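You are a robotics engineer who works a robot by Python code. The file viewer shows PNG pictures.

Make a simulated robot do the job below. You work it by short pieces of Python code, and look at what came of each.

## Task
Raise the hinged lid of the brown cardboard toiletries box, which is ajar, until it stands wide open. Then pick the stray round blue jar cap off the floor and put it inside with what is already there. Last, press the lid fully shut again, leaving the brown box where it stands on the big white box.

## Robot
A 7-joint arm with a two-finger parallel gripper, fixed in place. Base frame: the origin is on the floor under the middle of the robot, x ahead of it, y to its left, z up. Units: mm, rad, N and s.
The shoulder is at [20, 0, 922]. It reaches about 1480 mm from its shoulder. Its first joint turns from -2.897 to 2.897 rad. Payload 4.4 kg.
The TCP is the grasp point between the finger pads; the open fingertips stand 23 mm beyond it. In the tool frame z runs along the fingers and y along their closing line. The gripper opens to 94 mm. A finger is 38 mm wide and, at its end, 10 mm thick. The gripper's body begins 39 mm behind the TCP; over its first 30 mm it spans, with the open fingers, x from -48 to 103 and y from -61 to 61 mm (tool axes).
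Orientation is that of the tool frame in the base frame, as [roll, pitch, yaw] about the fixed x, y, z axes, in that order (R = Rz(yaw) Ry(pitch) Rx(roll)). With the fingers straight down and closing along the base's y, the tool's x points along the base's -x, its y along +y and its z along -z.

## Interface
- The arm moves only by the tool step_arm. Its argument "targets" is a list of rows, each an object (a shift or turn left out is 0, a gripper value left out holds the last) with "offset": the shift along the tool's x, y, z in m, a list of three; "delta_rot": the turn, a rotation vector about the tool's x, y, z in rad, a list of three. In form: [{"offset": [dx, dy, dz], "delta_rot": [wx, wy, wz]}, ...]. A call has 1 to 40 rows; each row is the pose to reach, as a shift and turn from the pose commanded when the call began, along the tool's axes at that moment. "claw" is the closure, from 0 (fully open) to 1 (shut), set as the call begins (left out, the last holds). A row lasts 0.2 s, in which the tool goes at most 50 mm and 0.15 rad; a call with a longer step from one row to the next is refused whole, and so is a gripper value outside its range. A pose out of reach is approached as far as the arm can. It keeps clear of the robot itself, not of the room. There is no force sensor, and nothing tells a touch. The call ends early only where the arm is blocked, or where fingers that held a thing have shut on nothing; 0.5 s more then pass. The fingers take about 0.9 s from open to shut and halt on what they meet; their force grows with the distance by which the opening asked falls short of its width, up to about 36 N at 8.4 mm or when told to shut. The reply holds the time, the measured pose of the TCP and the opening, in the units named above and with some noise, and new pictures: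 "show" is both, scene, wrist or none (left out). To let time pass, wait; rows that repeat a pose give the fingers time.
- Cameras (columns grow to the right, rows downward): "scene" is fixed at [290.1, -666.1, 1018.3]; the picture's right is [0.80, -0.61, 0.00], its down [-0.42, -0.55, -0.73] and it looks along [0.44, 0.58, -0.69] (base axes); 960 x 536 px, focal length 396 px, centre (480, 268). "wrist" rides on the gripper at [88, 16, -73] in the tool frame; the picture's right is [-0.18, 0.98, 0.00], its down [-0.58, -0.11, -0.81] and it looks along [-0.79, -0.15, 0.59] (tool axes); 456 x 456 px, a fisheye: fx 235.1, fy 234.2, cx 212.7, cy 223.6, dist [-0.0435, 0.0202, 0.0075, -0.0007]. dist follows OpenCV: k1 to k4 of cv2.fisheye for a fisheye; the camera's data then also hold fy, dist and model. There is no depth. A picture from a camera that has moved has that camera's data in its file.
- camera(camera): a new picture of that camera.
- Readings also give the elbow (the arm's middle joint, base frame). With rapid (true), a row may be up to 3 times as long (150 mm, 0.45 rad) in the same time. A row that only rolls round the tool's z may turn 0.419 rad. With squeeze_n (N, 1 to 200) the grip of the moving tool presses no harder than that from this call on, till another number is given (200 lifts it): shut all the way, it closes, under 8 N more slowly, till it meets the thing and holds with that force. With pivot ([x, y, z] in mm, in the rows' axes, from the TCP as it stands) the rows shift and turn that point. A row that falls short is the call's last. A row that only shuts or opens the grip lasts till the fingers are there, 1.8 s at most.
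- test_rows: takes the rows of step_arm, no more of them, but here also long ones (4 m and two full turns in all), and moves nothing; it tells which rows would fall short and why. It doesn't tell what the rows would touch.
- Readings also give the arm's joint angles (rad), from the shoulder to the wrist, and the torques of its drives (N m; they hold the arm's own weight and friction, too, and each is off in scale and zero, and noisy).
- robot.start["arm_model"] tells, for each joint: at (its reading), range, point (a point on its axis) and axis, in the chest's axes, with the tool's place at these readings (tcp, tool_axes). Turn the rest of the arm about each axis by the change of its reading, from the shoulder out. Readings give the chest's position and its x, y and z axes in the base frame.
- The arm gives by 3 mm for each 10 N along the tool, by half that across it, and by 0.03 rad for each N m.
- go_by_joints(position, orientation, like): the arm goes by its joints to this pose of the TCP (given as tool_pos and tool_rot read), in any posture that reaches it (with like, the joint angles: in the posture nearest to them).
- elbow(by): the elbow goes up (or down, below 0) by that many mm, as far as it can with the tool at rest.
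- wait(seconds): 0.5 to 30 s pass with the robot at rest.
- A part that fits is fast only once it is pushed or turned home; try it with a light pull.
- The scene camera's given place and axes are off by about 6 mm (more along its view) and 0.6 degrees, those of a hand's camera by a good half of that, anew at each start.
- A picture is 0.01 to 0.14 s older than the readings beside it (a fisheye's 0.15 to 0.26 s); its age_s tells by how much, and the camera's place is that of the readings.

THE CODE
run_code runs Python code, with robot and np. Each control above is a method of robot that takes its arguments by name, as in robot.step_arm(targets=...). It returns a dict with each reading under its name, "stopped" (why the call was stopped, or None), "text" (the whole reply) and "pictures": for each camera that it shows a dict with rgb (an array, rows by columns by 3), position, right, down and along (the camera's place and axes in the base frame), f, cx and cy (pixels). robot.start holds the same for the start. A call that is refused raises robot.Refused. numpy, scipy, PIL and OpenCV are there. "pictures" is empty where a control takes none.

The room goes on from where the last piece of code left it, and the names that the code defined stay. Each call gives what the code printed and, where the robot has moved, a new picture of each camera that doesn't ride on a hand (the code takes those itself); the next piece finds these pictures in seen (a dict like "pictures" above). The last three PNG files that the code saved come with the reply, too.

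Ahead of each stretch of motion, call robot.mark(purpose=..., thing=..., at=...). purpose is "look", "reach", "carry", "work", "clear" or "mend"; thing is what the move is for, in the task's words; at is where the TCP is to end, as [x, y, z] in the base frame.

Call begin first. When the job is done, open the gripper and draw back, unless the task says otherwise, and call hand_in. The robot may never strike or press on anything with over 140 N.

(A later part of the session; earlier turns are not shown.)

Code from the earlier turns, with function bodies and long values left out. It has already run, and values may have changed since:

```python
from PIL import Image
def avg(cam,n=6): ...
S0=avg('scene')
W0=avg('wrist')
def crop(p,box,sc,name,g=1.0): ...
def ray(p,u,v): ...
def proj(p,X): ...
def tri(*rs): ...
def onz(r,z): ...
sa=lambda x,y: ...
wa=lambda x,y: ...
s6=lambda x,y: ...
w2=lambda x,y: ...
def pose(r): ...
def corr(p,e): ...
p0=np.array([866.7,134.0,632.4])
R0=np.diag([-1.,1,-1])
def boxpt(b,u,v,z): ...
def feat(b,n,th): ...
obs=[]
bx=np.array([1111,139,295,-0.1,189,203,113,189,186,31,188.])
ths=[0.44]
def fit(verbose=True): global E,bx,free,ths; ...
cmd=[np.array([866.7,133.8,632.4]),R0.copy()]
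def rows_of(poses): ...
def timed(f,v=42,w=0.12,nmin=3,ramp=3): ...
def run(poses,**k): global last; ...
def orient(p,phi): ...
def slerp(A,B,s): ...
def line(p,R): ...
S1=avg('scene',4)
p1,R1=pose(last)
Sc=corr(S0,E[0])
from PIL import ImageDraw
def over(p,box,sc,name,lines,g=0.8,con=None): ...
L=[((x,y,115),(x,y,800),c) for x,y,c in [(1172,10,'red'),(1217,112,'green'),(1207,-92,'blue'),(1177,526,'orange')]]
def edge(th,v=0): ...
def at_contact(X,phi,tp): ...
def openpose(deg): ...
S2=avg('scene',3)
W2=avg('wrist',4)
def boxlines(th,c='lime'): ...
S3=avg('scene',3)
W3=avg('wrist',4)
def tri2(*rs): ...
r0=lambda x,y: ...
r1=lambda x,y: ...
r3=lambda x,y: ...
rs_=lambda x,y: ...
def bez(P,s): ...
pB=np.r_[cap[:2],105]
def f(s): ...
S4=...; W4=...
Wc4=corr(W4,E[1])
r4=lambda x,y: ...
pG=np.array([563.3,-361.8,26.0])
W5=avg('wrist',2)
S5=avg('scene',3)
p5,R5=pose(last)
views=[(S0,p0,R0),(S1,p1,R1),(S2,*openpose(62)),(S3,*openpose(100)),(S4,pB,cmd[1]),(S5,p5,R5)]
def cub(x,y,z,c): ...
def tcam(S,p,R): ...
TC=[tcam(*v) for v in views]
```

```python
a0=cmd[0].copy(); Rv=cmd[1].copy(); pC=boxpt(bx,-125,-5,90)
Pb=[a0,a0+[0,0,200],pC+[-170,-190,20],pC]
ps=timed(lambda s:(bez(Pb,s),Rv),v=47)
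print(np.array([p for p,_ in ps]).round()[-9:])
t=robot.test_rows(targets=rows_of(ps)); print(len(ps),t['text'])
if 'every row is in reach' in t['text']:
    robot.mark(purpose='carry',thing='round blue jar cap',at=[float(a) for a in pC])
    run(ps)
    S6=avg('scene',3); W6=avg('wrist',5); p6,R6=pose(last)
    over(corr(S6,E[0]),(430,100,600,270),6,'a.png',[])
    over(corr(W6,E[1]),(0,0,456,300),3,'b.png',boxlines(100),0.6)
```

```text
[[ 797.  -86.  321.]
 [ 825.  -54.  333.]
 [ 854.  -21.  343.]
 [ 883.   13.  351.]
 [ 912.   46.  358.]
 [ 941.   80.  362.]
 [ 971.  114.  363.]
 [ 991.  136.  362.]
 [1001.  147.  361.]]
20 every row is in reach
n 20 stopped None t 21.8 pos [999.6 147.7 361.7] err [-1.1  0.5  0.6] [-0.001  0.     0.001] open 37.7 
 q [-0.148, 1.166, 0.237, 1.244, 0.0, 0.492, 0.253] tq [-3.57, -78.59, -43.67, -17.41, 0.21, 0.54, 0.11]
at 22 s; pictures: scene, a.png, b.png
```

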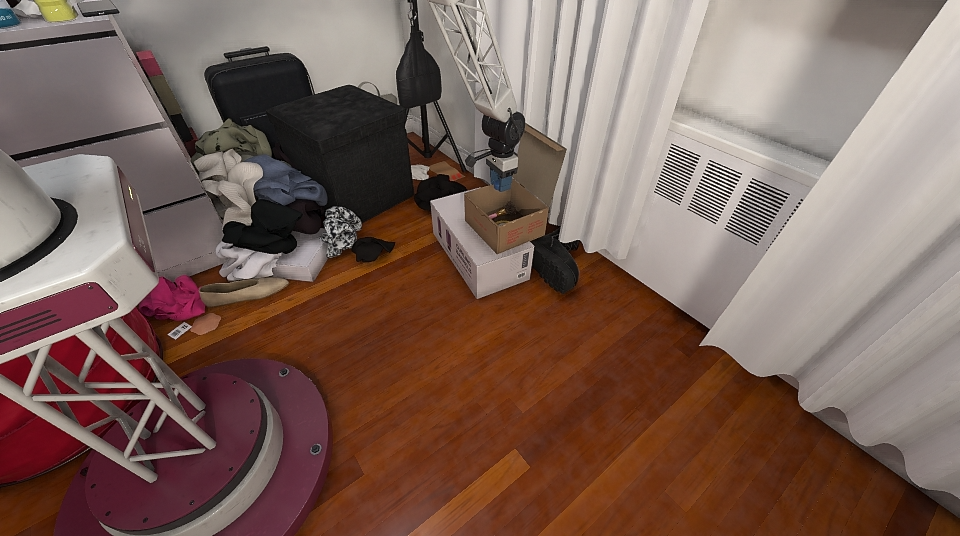

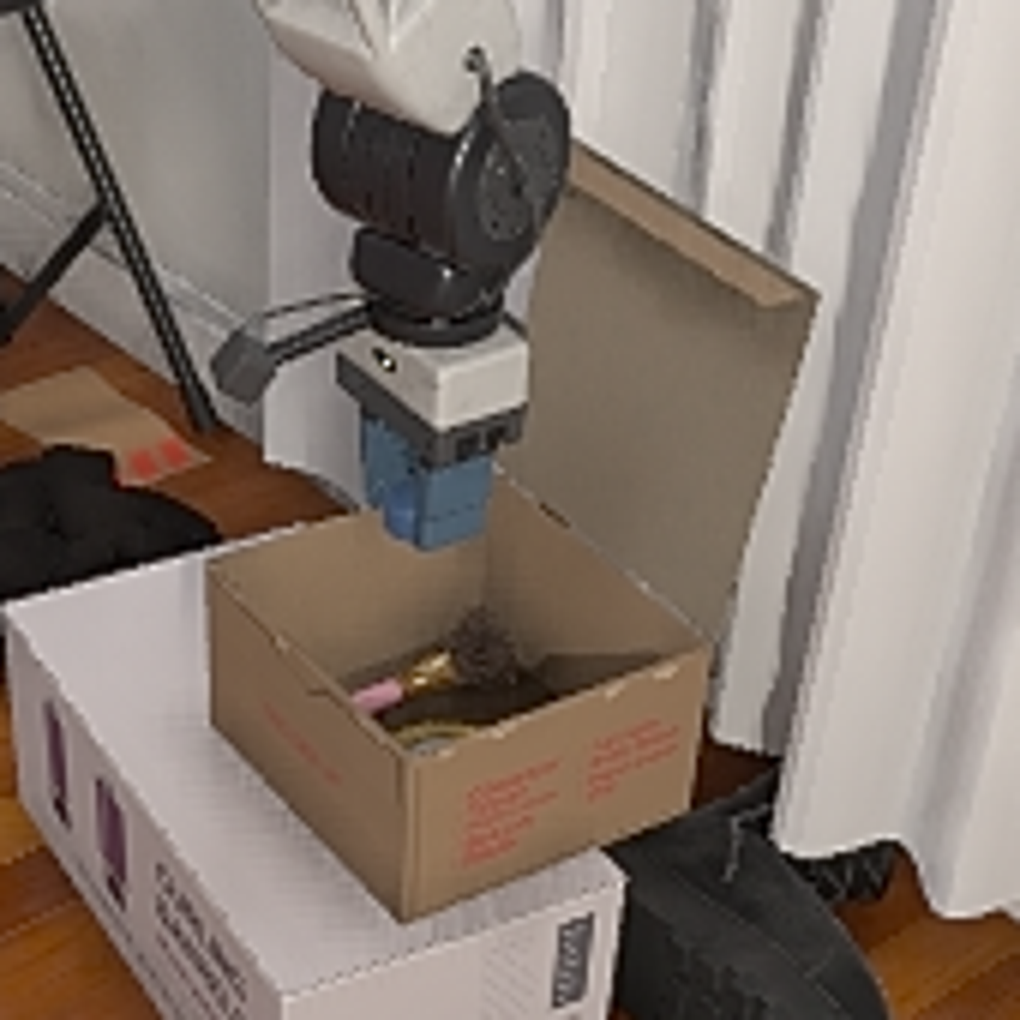

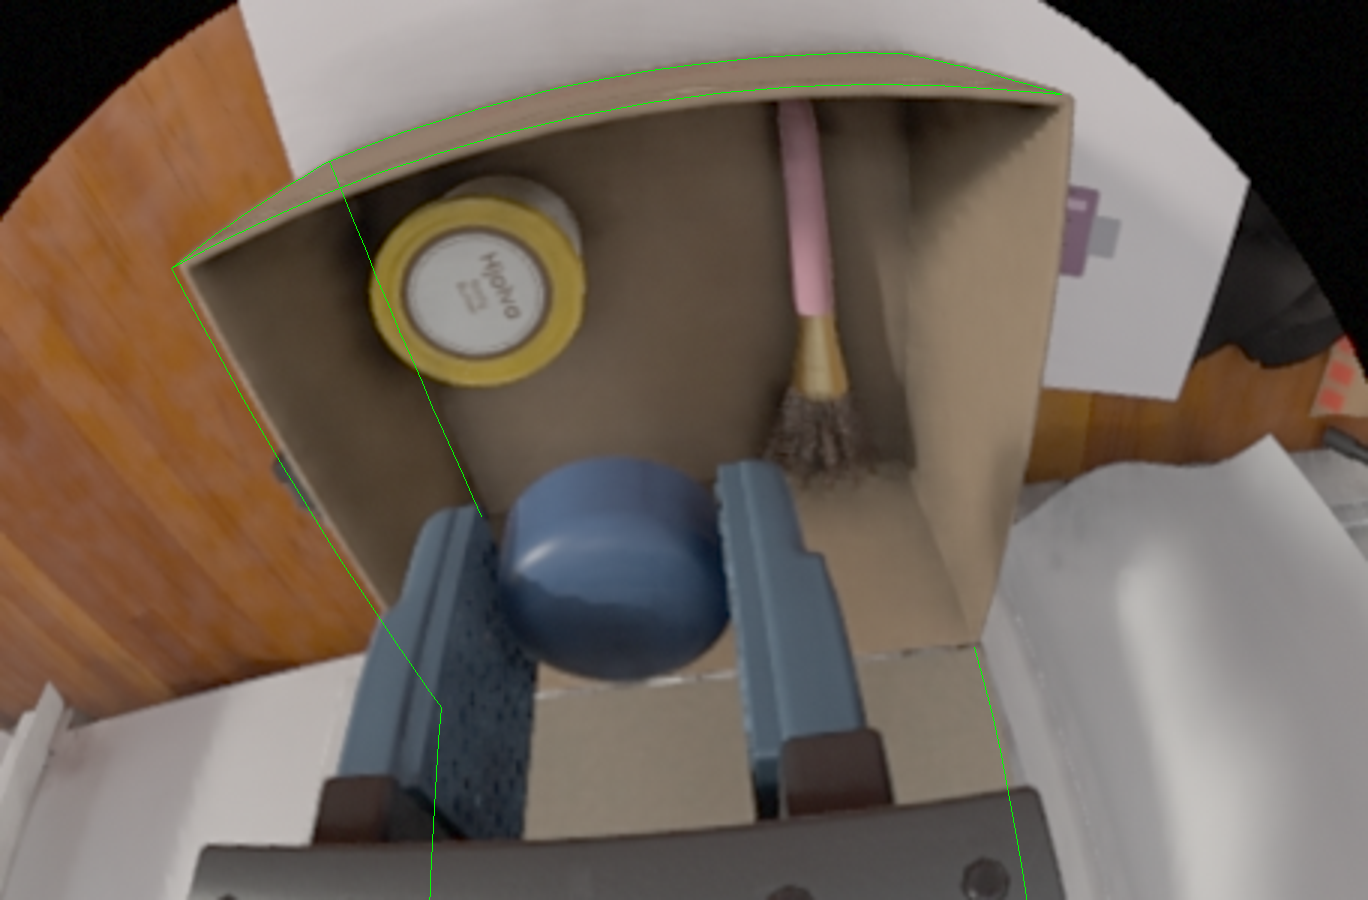

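```python
ths.append(np.radians(100)); ths.append(np.radians(62))
for n,uv,sg in [('rimFR',(173,267),.6),('rimFL',(1074,96),.6),('botFR',(331,161),1.),('botFL',(908,52),1.),('hingeL',(980,643),1.)]:
    obs.append((W6,1,'box',(n,1),(uv[0]/3,uv[1]/3),sg))
for n,uv,sg in [('hingeR',(183,171),1.),('flapR',(217,800),.7),('flapL',(1103,608),.7)]:
    obs.append((W3,1,'box',(n,1),(uv[0]/3,uv[1]/3),sg))
for n,uv,sg in [('hingeR',(309,380),1.),('hingeL',(815,244),1.),('flapR',(215,816),.7),('flapL',(1099,597),.7),('lidL',(1080,676),.8)]:
    obs.append((W2,1,'box',(n,2),(uv[0]/3,uv[1]/3),sg))
obs.append((W6,1,'free','wBL',(1176/3,399/3),0.8)); obs.append((W6,1,'free','wFL',(1249/3,181/3),30))
obs.append((S6,0,'box',('lidR',1),(430+820/6,100+295/6),0.6))
obs.pop(-2)
fit()
Sc=corr(S0,E[0]);Wc0=corr(W0,E[1]);Wc2=corr(W2,E[1]);Wc6=corr(W6,E[1]); r6=lambda x,y:ray(Wc6,x/3,y/3)
def tobox(X):
    d=np.array(X)-bx[:3]; c,s=np.cos(bx[3]),np.sin(bx[3]); return np.array([c*d[0]+s*d[1],-s*d[0]+c*d[1],d[2]]).round(1)
for h in (205,215,225,235):
    pts=np.array([tobox(onz(r6(*a),h))[:2] for a in [(370,300),(400,360),(478,386),(555,355),(585,290)]])
    A=np.c_[2*pts,np.ones(5)]; c=np.linalg.lstsq(A,(pts**2).sum(1),rcond=None)[0]; rad=np.sqrt(c[2]+c[0]**2+c[1]**2)
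    print(h,c[:2],rad,'W2',np.linalg.norm(tobox(onz(ray(Wc2,250/3,89/3),h))[:2]-c[:2]),'scene',np.linalg.norm(tobox(onz(ray(Sc,430+440/6,100+722/6),h))[:2]-c[:2]))
print('brush',[tobox(onz(r6(*a),175)) for a in [(780,105),(797,315),(790,395),(765,455),(860,460),(815,485)]])
print('inner floor corner',tobox(tri(r6(915,467),ray(Wc2,742/3,82/3))[0]))
print('inner rim',[tobox(onz(r6(*a),bx[2])) for a in [(190,267),(700,106),(1063,104)]])
views.append((S6,p6,R6)); TC=[tcam(*v) for v in views]
# camera housing extremes in the tool frame
def ony(r,y): o,d=r; return (o+d*(y-o[1])/d[1]).round(1)
for a in [(90,437),(131,454),(192,521),(243,440),(139,343),(182,381)]:
    print(a,[ony(ray(TC[0],410+a[0]/10,30+a[1]/10),y) for y in (6,18,30)])
```

```text
E [[ 3.574  3.257 -1.412 -0.007  0.005 -0.005]
 [ 1.868 -4.12   6.584  0.003  0.     0.002]] 
bx [1126.537  139.819  271.51    -0.104  194.099  211.001  113.595  195.902  190.407   31.574  194.546] 
sd [0.705 0.779 0.513 0.002 0.579 0.61  0.835 0.637 0.512 0.452 0.834] 
th [ 25.26  100.116  61.938] {'wFR': array([837.921,  51.142, 154.979]), 'wFL': array([907.928, 437.345, 161.468]), 'wBL': array([1115.5  ,  404.079,  160.816])} cost 43.01076936135676 130
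(0, 'box', ('rimFR', 0)) [ 1.594 -0.067]
(1, 'box', ('rimFR', 0)) [-1.561 -0.711]
(1, 'box', ('rimFL', 0)) [ 1.947 -0.024]
(0, 'box', ('lidL', 0)) [-2.225 -0.602]
(0, 'box', ('hingeL', 0)) [-1.109  1.623]
(1, 'box', ('rimFL', 0)) [1.887 0.181]
(1, 'box', ('rimFL', 1)) [-3.052  0.862]
(1, 'box', ('botFL', 1)) [-1.529  0.493]
(1, 'box', ('hingeL', 1)) [-1.132  1.908]
205 [-134.381  -54.784] 36.748629104840916 W2 40.922866022691196 scene 44.26528556119878
215 [-137.873  -51.648] 35.093649073207686 W2 37.6820722355515 scene 30.063305264623306
225 [-141.479  -48.49 ] 33.4417982695733 W2 34.494211248707735 scene 16.472089150730994
235 [-144.909  -45.366] 31.702208197980273 W2 31.182502772600074 scene 8.36842472264891
brush [array([-177.3,   56. ,  -96.5]), array([-92.5,  54.3, -96.5]), array([-55.2,  49.1, -96.5]), array([-25.1,  36.4, -96.5]), array([-17.1,  79.5, -96.5]), array([ -4.8,  58.3, -96.5])]
inner floor corner [-41.   91.5 -58.4]
inner rim [array([-191.8, -100.1,   -0. ]), array([-192. ,   23.7,   -0. ]), array([-192.4,  104.1,   -0. ])]
(90, 437) [array([123.5,   6. , -89.8]), array([116.8,  18. , -85.4]), array([110.1,  30. , -81.1])]
(131, 454) [array([113.6,   6. , -84.4]), array([106.8,  18. , -80. ]), array([ 99.9,  30. , -75.5])]
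(192, 521) [array([ 99.4,   6. , -67.5]), array([ 92.4,  18. , -62.8]), array([ 85.3,  30. , -58.1])]
(243, 440) [array([ 84.6,   6. , -81.9]), array([ 77.4,  18. , -77.4]), array([ 70.1,  30. , -72.9])]
(139, 343) [array([ 109.2,    6. , -106.4]), array([ 102.3,   18. , -102.3]), array([ 95.4,  30. , -98.2])]
(182, 381) [array([ 99.2,   6. , -96.9]), array([ 92.2,  18. , -92.6]), array([ 85.1,  30. , -88.4])]
at 22 s; pictures: none, as the robot has not moved
```

```python
a0=cmd[0].copy(); pD=boxpt(bx,-65,-15,0); pD[2]=188
Pb=[a0,boxpt(bx,-65,-15,20),boxpt(bx,-65,-15,-10),pD]
ps=timed(lambda s:(bez(Pb,s),Rv),v=23,ramp=4)
t=robot.test_rows(targets=rows_of(ps)); print(len(ps),t['text'])
if 'every row is in reach' in t['text']:
    robot.mark(purpose='carry',thing='round blue jar cap',at=[float(a) for a in pD])
    run(ps)
    S7=avg('scene',2); W7=avg('wrist',3)
    over(corr(S7,E[0]),(430,100,600,270),6,'a.png',boxlines(100))
    over(corr(W7,E[1]),(0,0,456,330),3,'b.png',[],0.55)
```

```text
12 every row is in reach
n 12 stopped None t 24.7 pos [1059.   132.   188.4] err [-1.3  0.3  0.4] [ 0.002 -0.001  0.001] open 37.7 
 q [-0.126, 1.497, 0.176, 0.895, 0.002, 0.571, 0.229] tq [-5.06, -81.5, -45.32, -17.51, 0.25, 0.52, 0.31]
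at 25 s; pictures: scene, a.png, b.png
```

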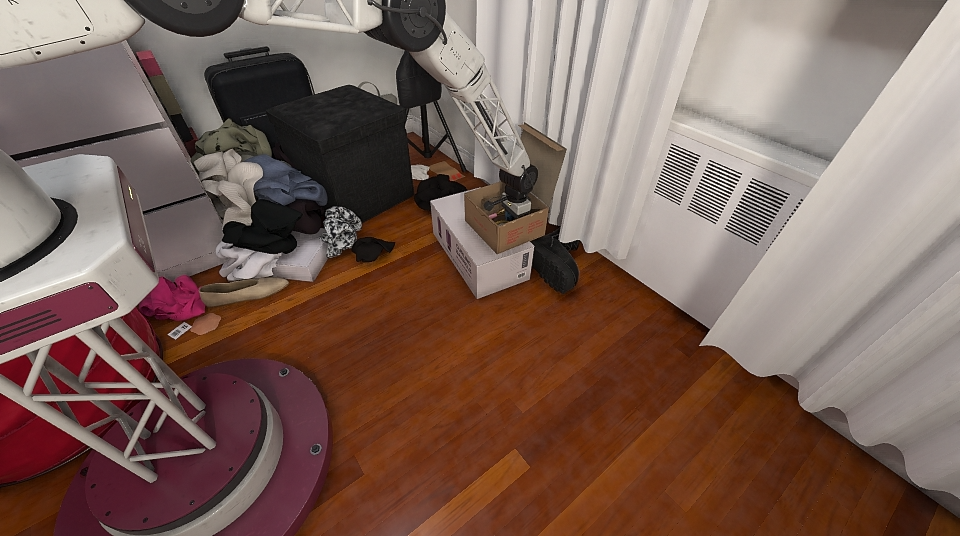

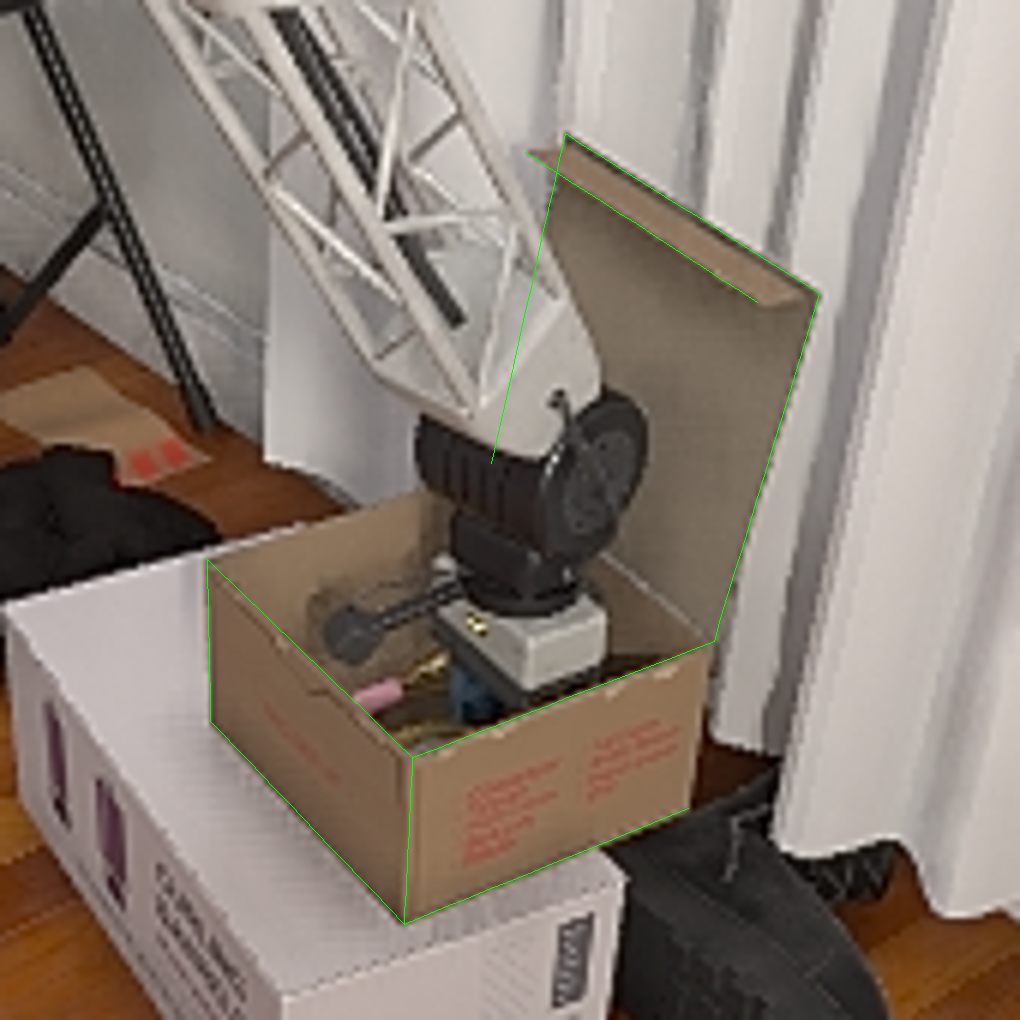

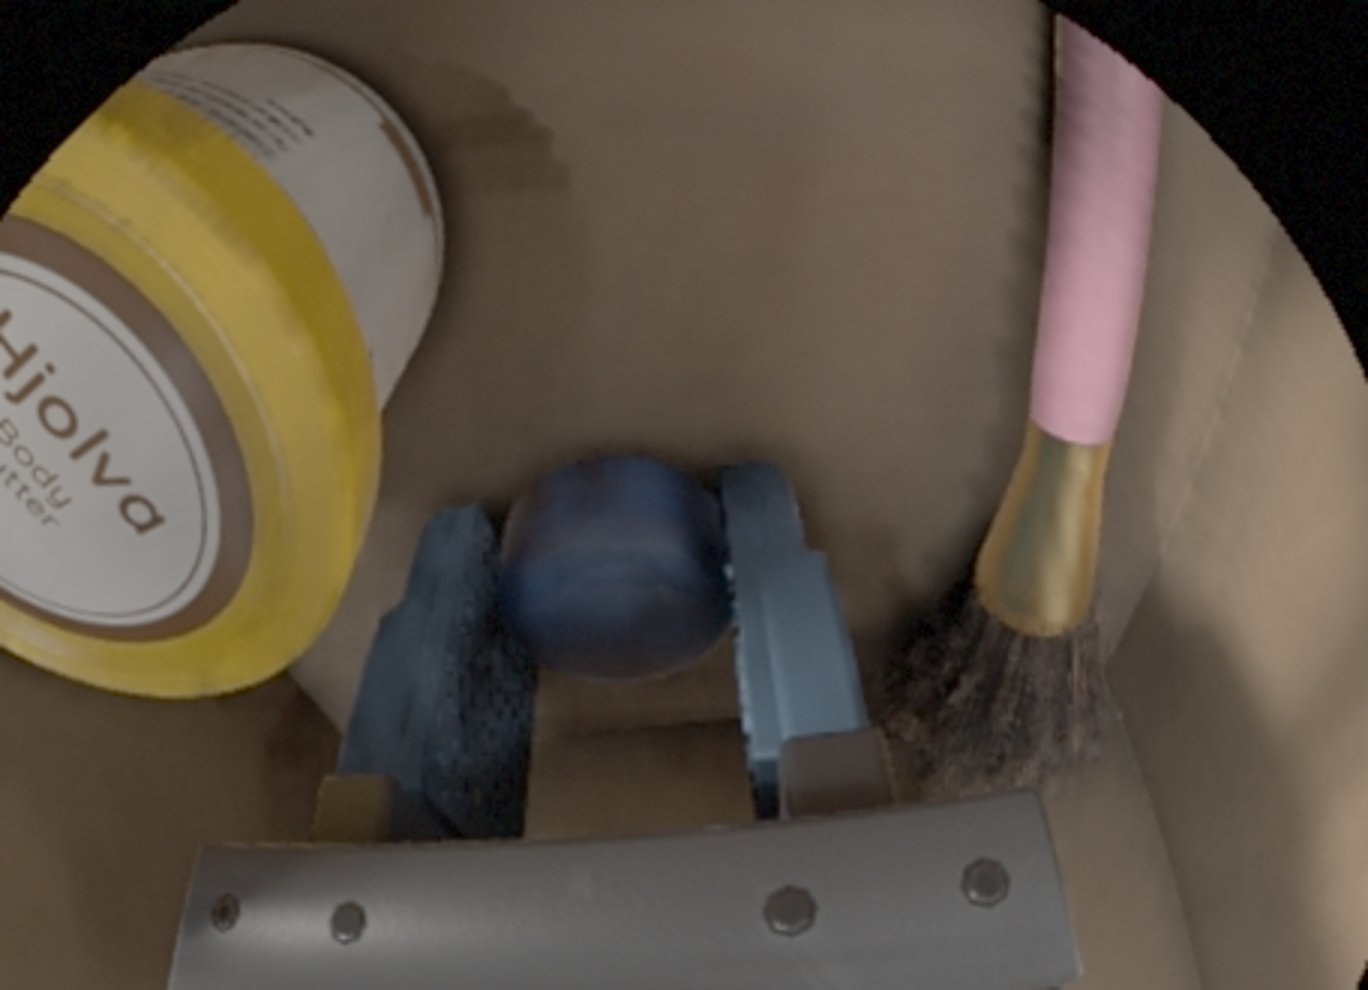

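```python
pE=boxpt(bx,-78,-20,35)
robot.mark(purpose='clear',thing='round blue jar cap',at=[float(a) for a in pE])
run([(cmd[0],cmd[1])],claw=0.43)
Pb=[cmd[0].copy(),boxpt(bx,-65,-15,-35),boxpt(bx,-65,-15,-10),pE]
run(timed(lambda s:(bez(Pb,s),Rv),v=30))
W8=avg('wrist',3); over(corr(W8,E[1]),(0,0,456,330),3,'b.png',boxlines(100),0.55)
VV=-42
def lidpt(deg,r,n,v=VV):
    c,s=np.cos(np.radians(deg)),np.sin(np.radians(deg)); return boxpt(bx,-r*c+n*s,v,r*s+n*c+2)
def closepose(deg):
    ph=min(90,42+0.55*(100-min(deg,100)))
    if ph<deg: return at_contact(lidpt(deg,196,1.5),np.radians(ph),(19,0,10))
    return at_contact(lidpt(deg,183,1.5),np.radians(ph),(19,0,23))
pH,RH=closepose(101); pH0=pH+[-3,0,24]
a0=cmd[0].copy(); Pb=[a0,boxpt(bx,-100,-28,150),boxpt(bx,-70,VV-3,tobox(pH0)[2]+12),pH0]
def f(s):
    p=bez(Pb,s); k=min(1,s/0.9)
    return p,orient(p,np.radians(90-48*k))
psH=timed(f,v=40)
# side view of the planned hand outlines
im=Image.new('RGB',(1100,1100),'white'); d=ImageDraw.Draw(im); px=lambda X:(800+2*tobox(X)[0],900-2*tobox(X)[2])
def hand(p,R,c):
    for poly in ([(19,23),(-19,23),(-19,-39),(-48,-39),(-48,-90),(-48,-225),(48,-225),(48,-130),(25,-90),(25,-39),(19,-39),(19,23)],[(77,-77),(92,-60),(114,-82),(102,-104),(77,-77)]):
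        d.line([px(p+R@[a,0,b]) for a,b in poly],fill=c)
for p,R in psH: hand(p,R,'lightblue')
for a in (101,80,60,40,20,0):
    hand(*closepose(a),'red'); d.line([px(lidpt(a,0,0)),px(lidpt(a,196,0)),px(lidpt(a,190,0)),px(lidpt(a,190,-31))],fill='brown',width=2)
d.line([px(boxpt(bx,*a)) for a in [(0,0,0),(0,0,-114),(-194,0,-114),(-194,0,0)]],fill='black',width=2)
d.line([px([1211,100,200]),px([1211,100,800])],fill='gray',width=2); im.save('a.png')
print(pH,pH+RH@[-19,0,23],len(psH),robot.test_rows(targets=rows_of(psH))['text'])
```

```text
n 1 stopped None t 25.4 pos [1059.7  132.2  187.1] err [-0.6  0.5 -0.9] [ 0.002 -0.001  0.001] open 53.7 
 q [-0.126, 1.497, 0.176, 0.895, 0.002, 0.571, 0.229] tq [-3.23, -81.82, -46.6, -17.48, 0.39, 0.21, 0.37]
n 6 stopped None t 27.1 pos [1046.8  127.9  306.7] err [-0.1 -0.1  0.2] [ 0.002 -0.001  0.001] open 53.7 
 q [-0.124, 1.285, 0.227, 1.077, 0.002, 0.552, 0.227] tq [-3.1, -81.24, -45.89, -16.99, 0.15, 0.37, 0.57]
[1166.188   92.078  486.325] [1195.989   92.113  484.947] 10 every row is in reach
at 27 s; pictures: scene, b.png, a.png
```

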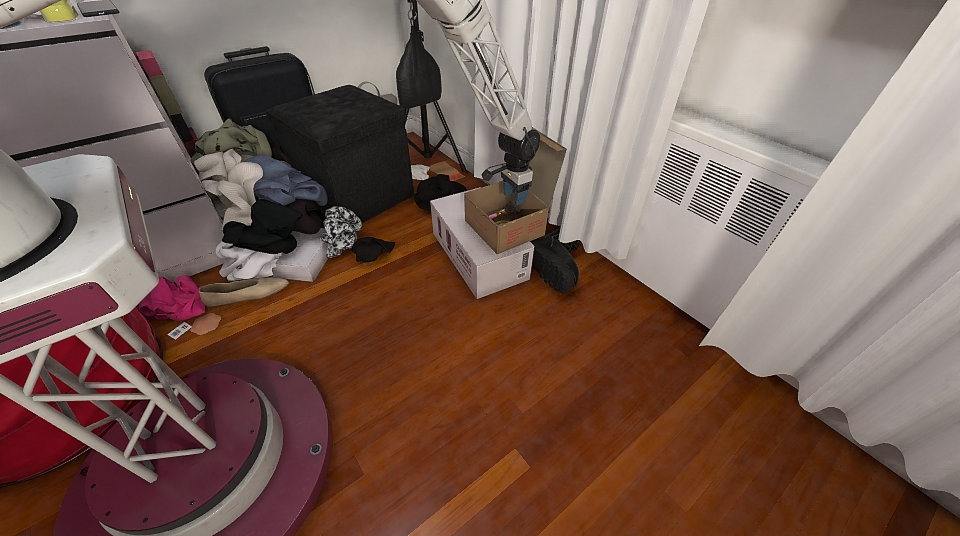

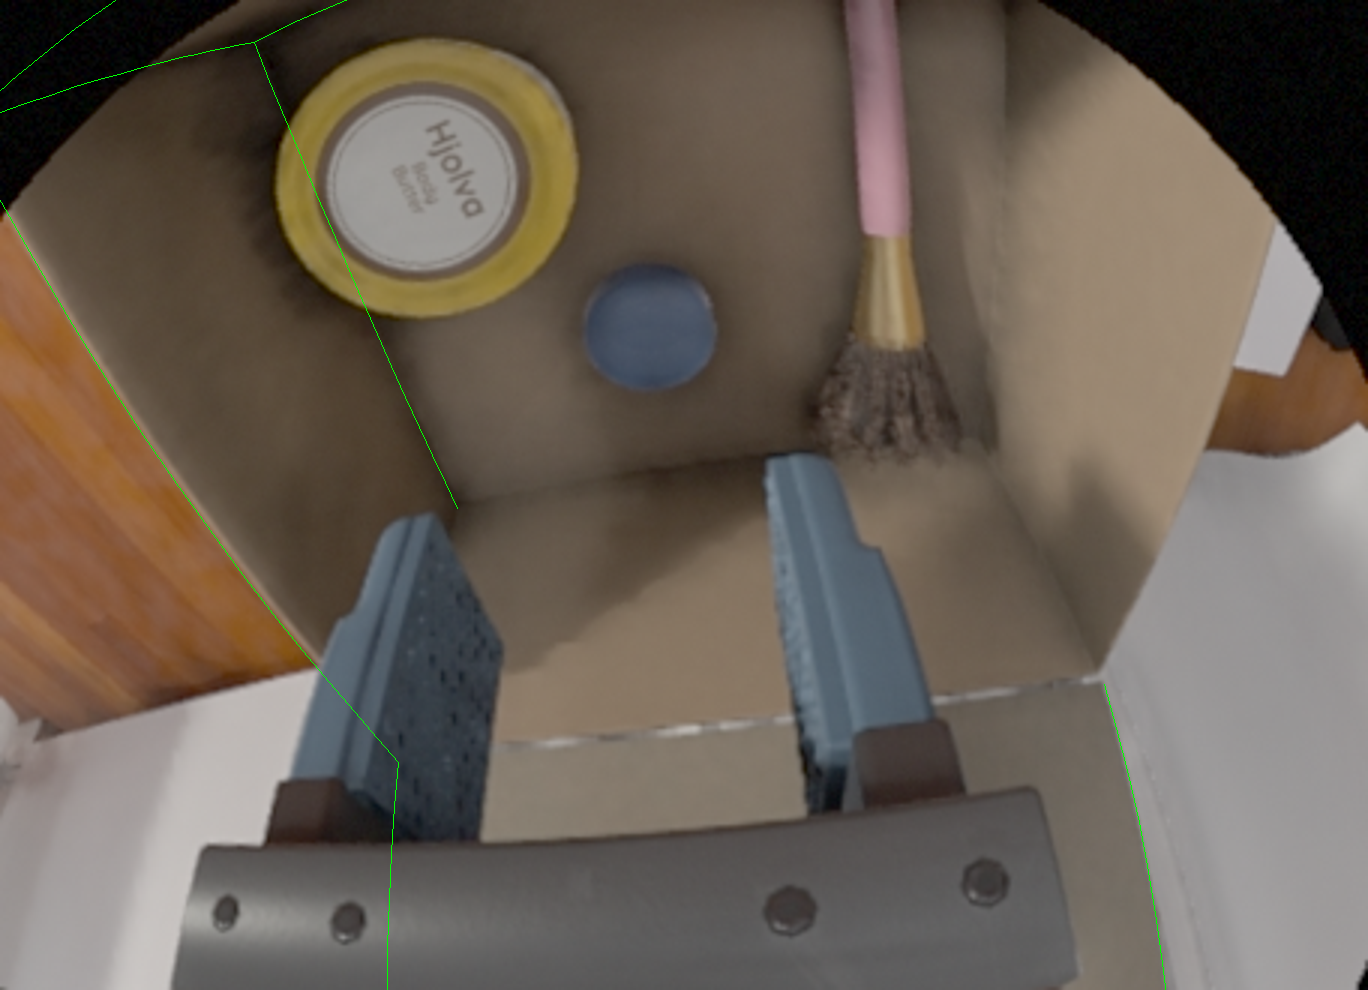

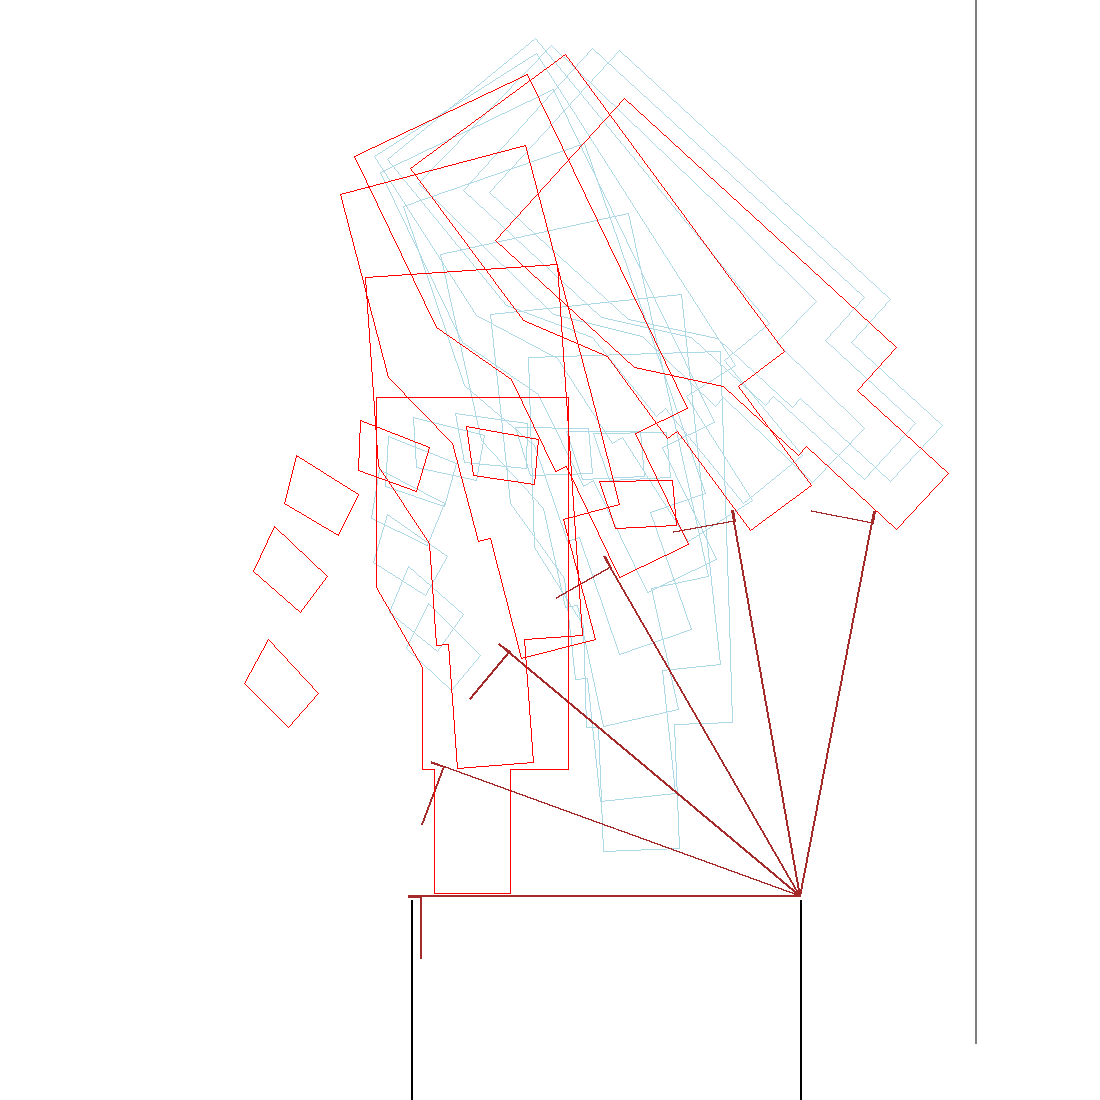

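```python
Pb=[a0,boxpt(bx,-100,-28,155),boxpt(bx,-75,VV-3,tobox(pH0)[2]+28),pH0]
psH=timed(f,v=36)
robot.mark(purpose='reach',thing='lid of the brown cardboard box',at=[float(a) for a in pH])
run(psH,claw=1.0)
S9=avg('scene',2); W9=avg('wrist',3)
over(corr(S9,E[0]),(450,80,620,260),6,'a.png',boxlines(100))
over(corr(W9,E[1]),(0,0,456,330),3,'b.png',boxlines(100)+L,0.8)
```

```text
n 11 stopped None t 29.6 pos [1162.6   91.4  510.8] err [-0.6 -0.7  0.5] [ 0.002 -0.004 -0.002] open 0.0 
 q [-0.079, 1.045, 0.284, 1.232, -0.012, -0.26, 0.138] tq [-5.69, -77.78, -46.95, -18.14, 0.25, -0.81, 0.06]
at 30 s; pictures: scene, a.png, b.png
```

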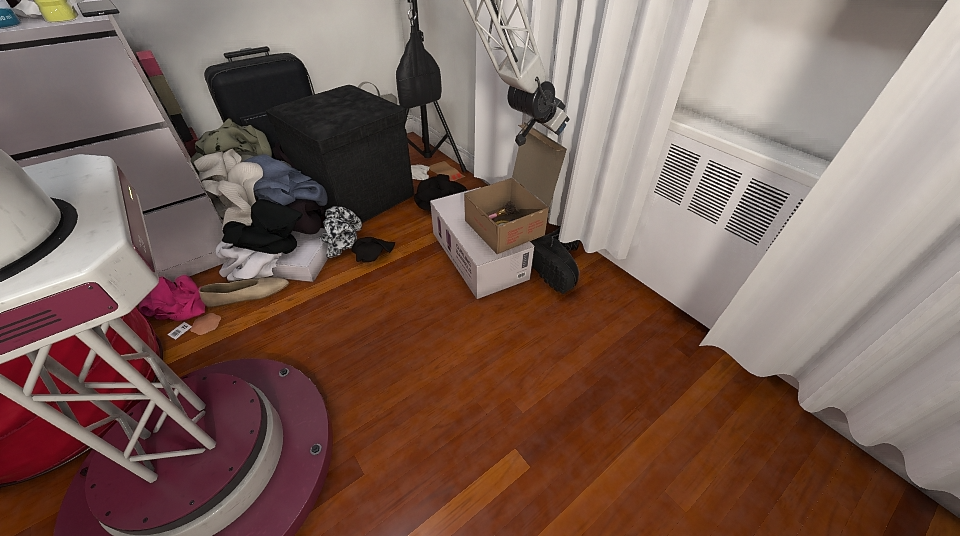

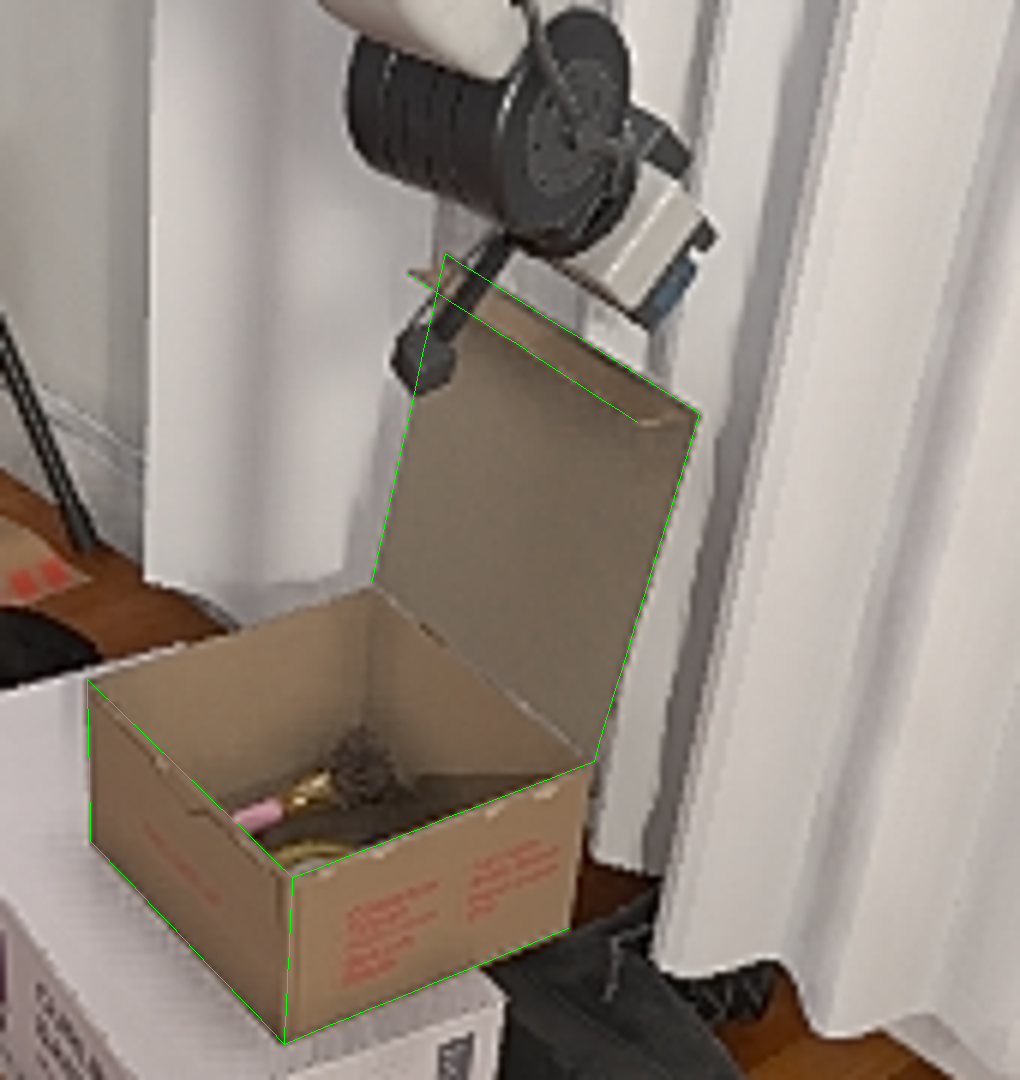

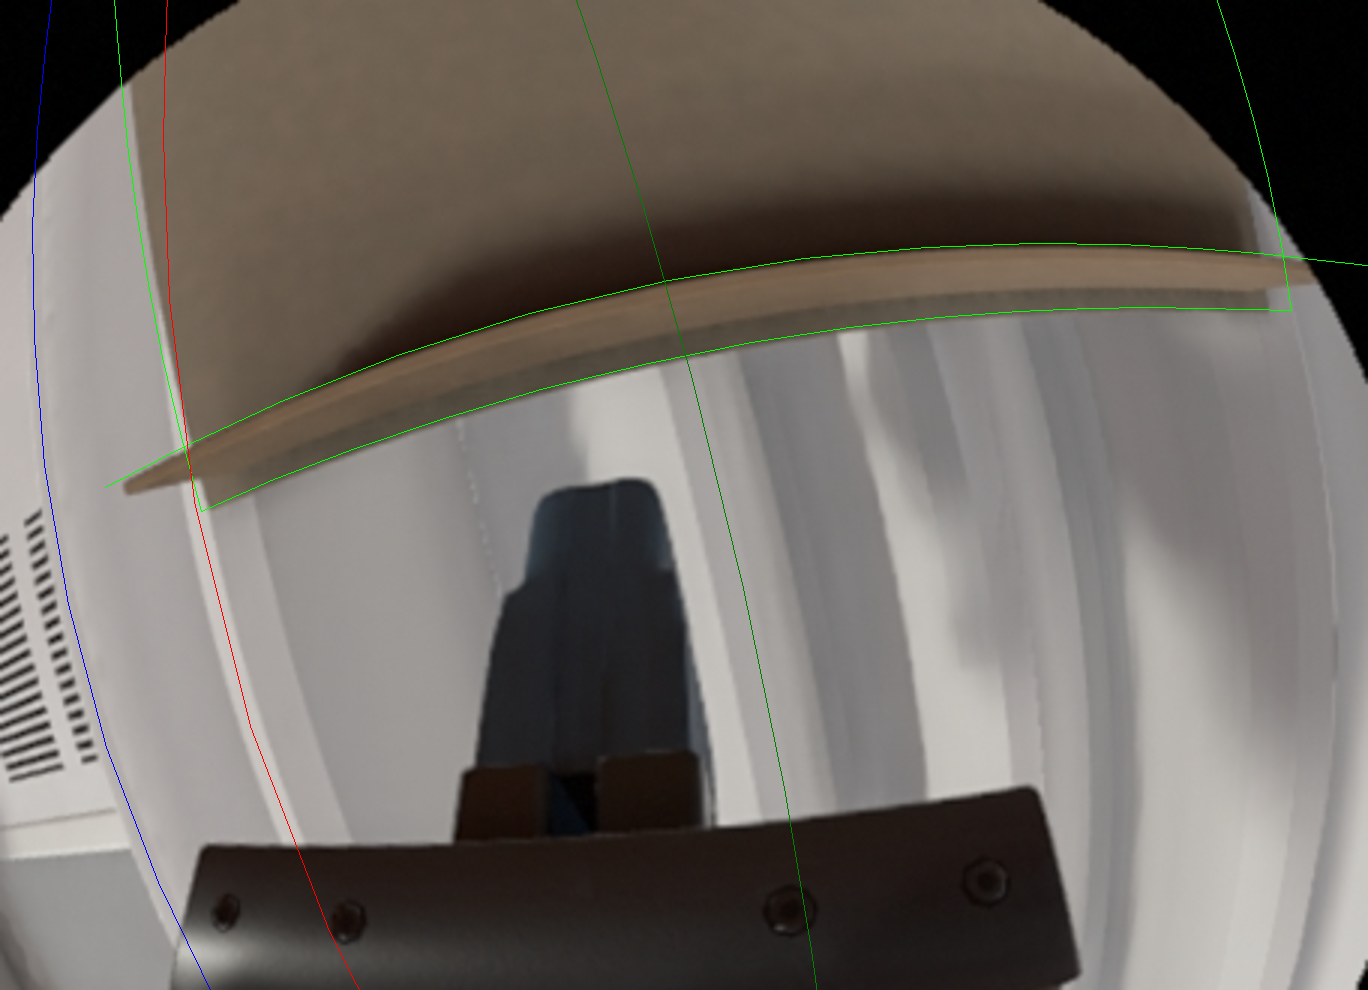

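```python
a0=cmd[0].copy(); A0=cmd[1].copy()
def f(s):
    if s<0.1: return a0+(pH-a0)*s/0.1,slerp(A0,RH,s/0.1)
    return closepose(101+(8-101)*(s-0.1)/0.9)
ps=[f(0.04),f(0.08),f(0.1)]+timed(lambda s:f(0.1+0.9*s),v=19,ramp=4)
t=robot.test_rows(targets=rows_of(ps)); print(len(ps),t['text'])
if 'every row is in reach' in t['text']:
    robot.mark(purpose='work',thing='lid of the brown cardboard box',at=[float(a) for a in closepose(0)[0]])
    run(ps)
    S10=avg('scene',2); W10=avg('wrist',3)
    over(corr(S10,E[0]),(430,130,580,270),7,'a.png',boxlines(8))
    over(corr(W10,E[1]),(0,0,456,330),3,'b.png',boxlines(8),0.7)
```

```text
22 every row is in reach
n 22 stopped None t 34.3 pos [961.1 115.2 322.6] err [ 0.1  0.3 -0.9] [ 0.    -0.002 -0.003] open 0.0 
 q [-0.122, 1.122, 0.367, 1.225, -0.002, 0.426, 0.229] tq [-4.36, -76.58, -42.33, -14.16, 0.46, 0.28, 0.26]
at 34 s; pictures: scene, a.png, b.png
```

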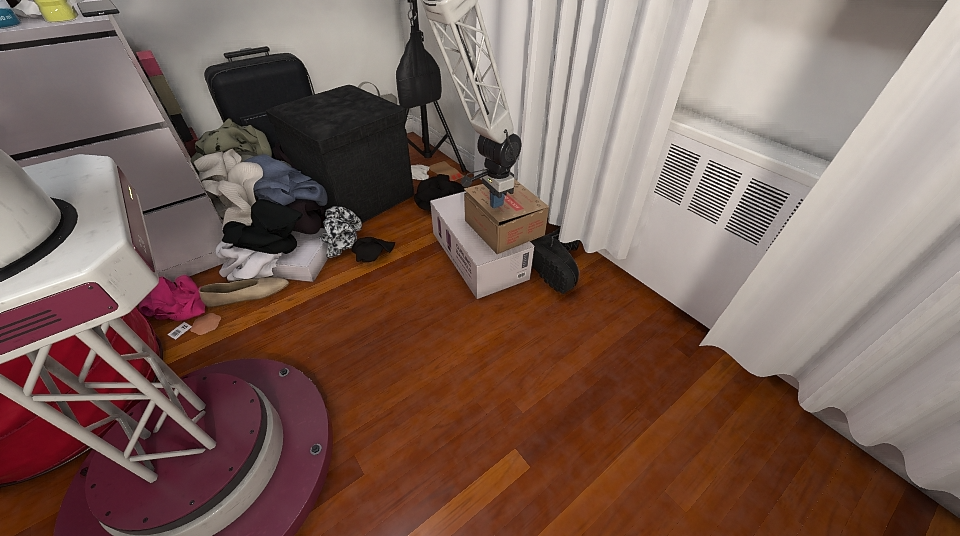

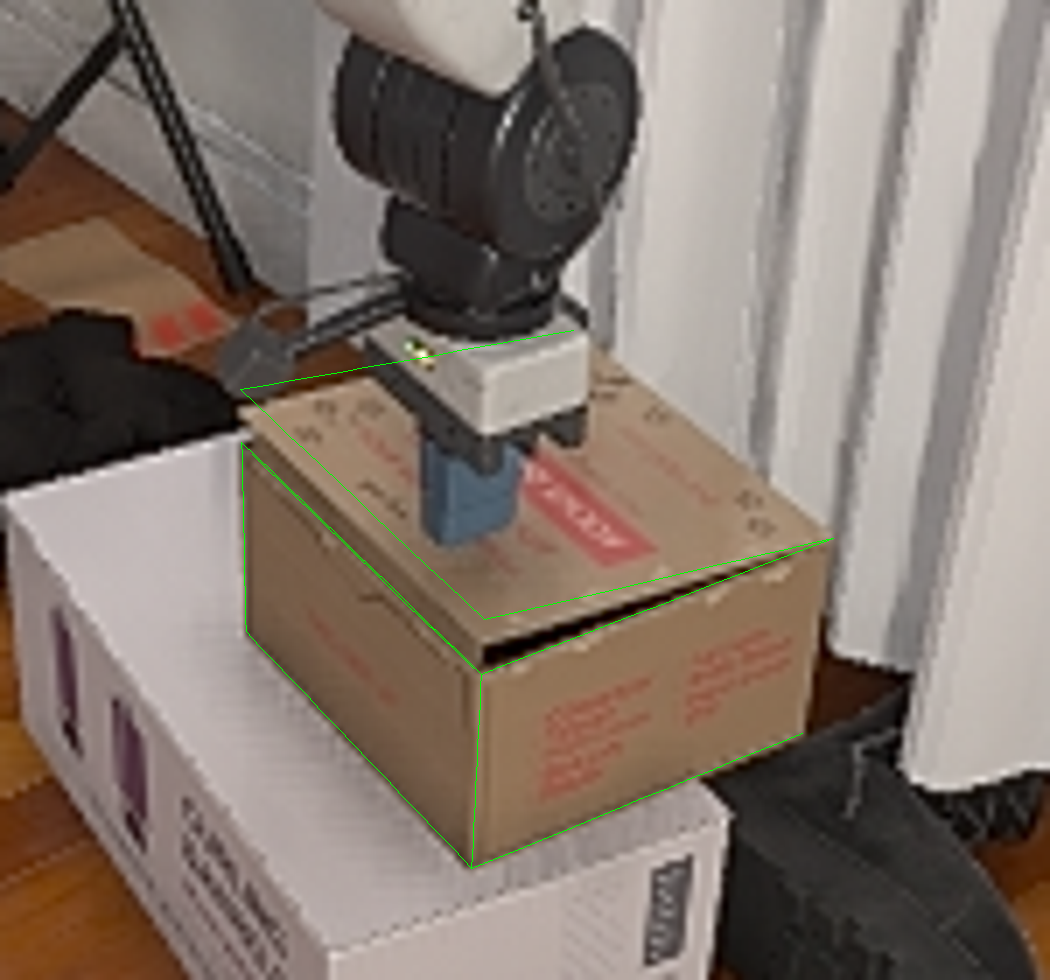

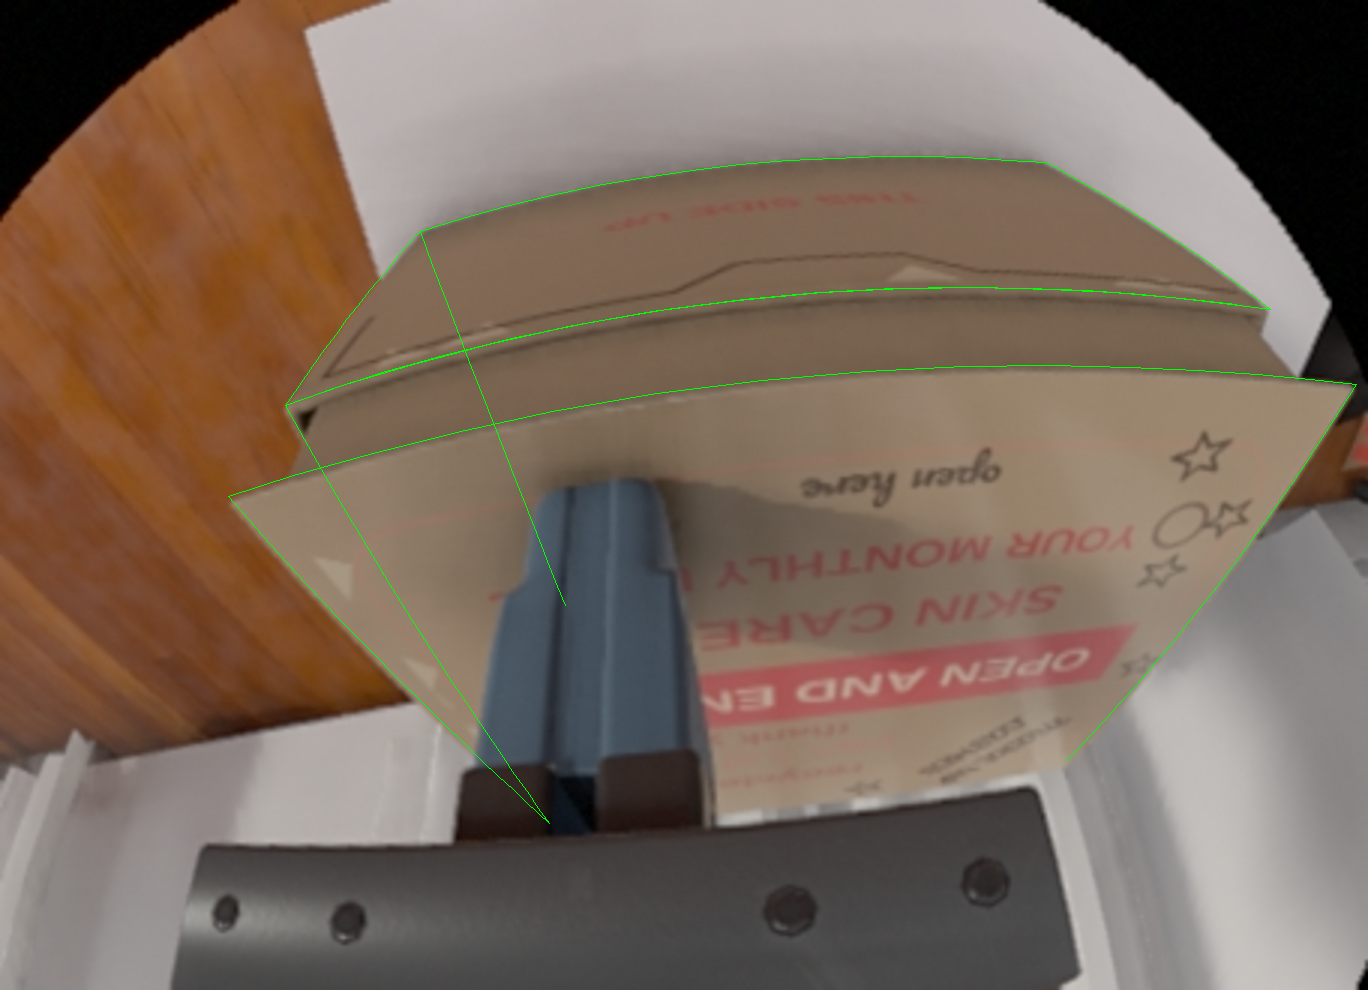

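```python
r=robot.camera(camera='scene'); p10,R10=pose(r); print(p10,r['t'])
S10b=avg('scene',3); W10b=avg('wrist',3)
fl=[(p10+R10@np.array(a),p10+R10@np.array(b),c) for a,b,c in cub((-19,19),(-10,10),(23,-39),'red')]
over(corr(S10b,E[0]),(450,160,560,260),9,'a.png',[])
over(corr(S10b,E[0]),(450,160,560,260),9,'c.png',boxlines(8)+fl)
over(corr(W10b,E[1]),(0,0,456,330),3,'b.png',[],0.7)
```

```text
Traceback (most recent call last):
  File "code23", line 2, in <module>
    r=robot.camera(camera='scene'); p10,R10=pose(r); print(p10,r['t'])
                                            ~~~~^^^
  File "code5", line 4, in pose
    def pose(r): return np.array(r['tool_pos'],float),Rot.from_euler('xyz',r['tool_rot']).as_matrix()
                                 ~^^^^^^^^^^^^
KeyError: 'tool_pos'
at 34 s; pictures: none, as the robot has not moved
```

```python
p10,R10=pose(last)
S10b=avg('scene',3); W10b=avg('wrist',3)
fl=[(p10+R10@np.array(a),p10+R10@np.array(b),c) for a,b,c in cub((-19,19),(-10,10),(23,-39),'red')]
over(corr(S10b,E[0]),(450,160,560,260),9,'a.png',[])
over(corr(S10b,E[0]),(450,160,560,260),9,'c.png',boxlines(8)+fl)
over(corr(W10b,E[1]),(0,0,456,330),3,'b.png',[],0.7)
```

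```text
at 34 s; pictures: a.png, c.png, b.png
```

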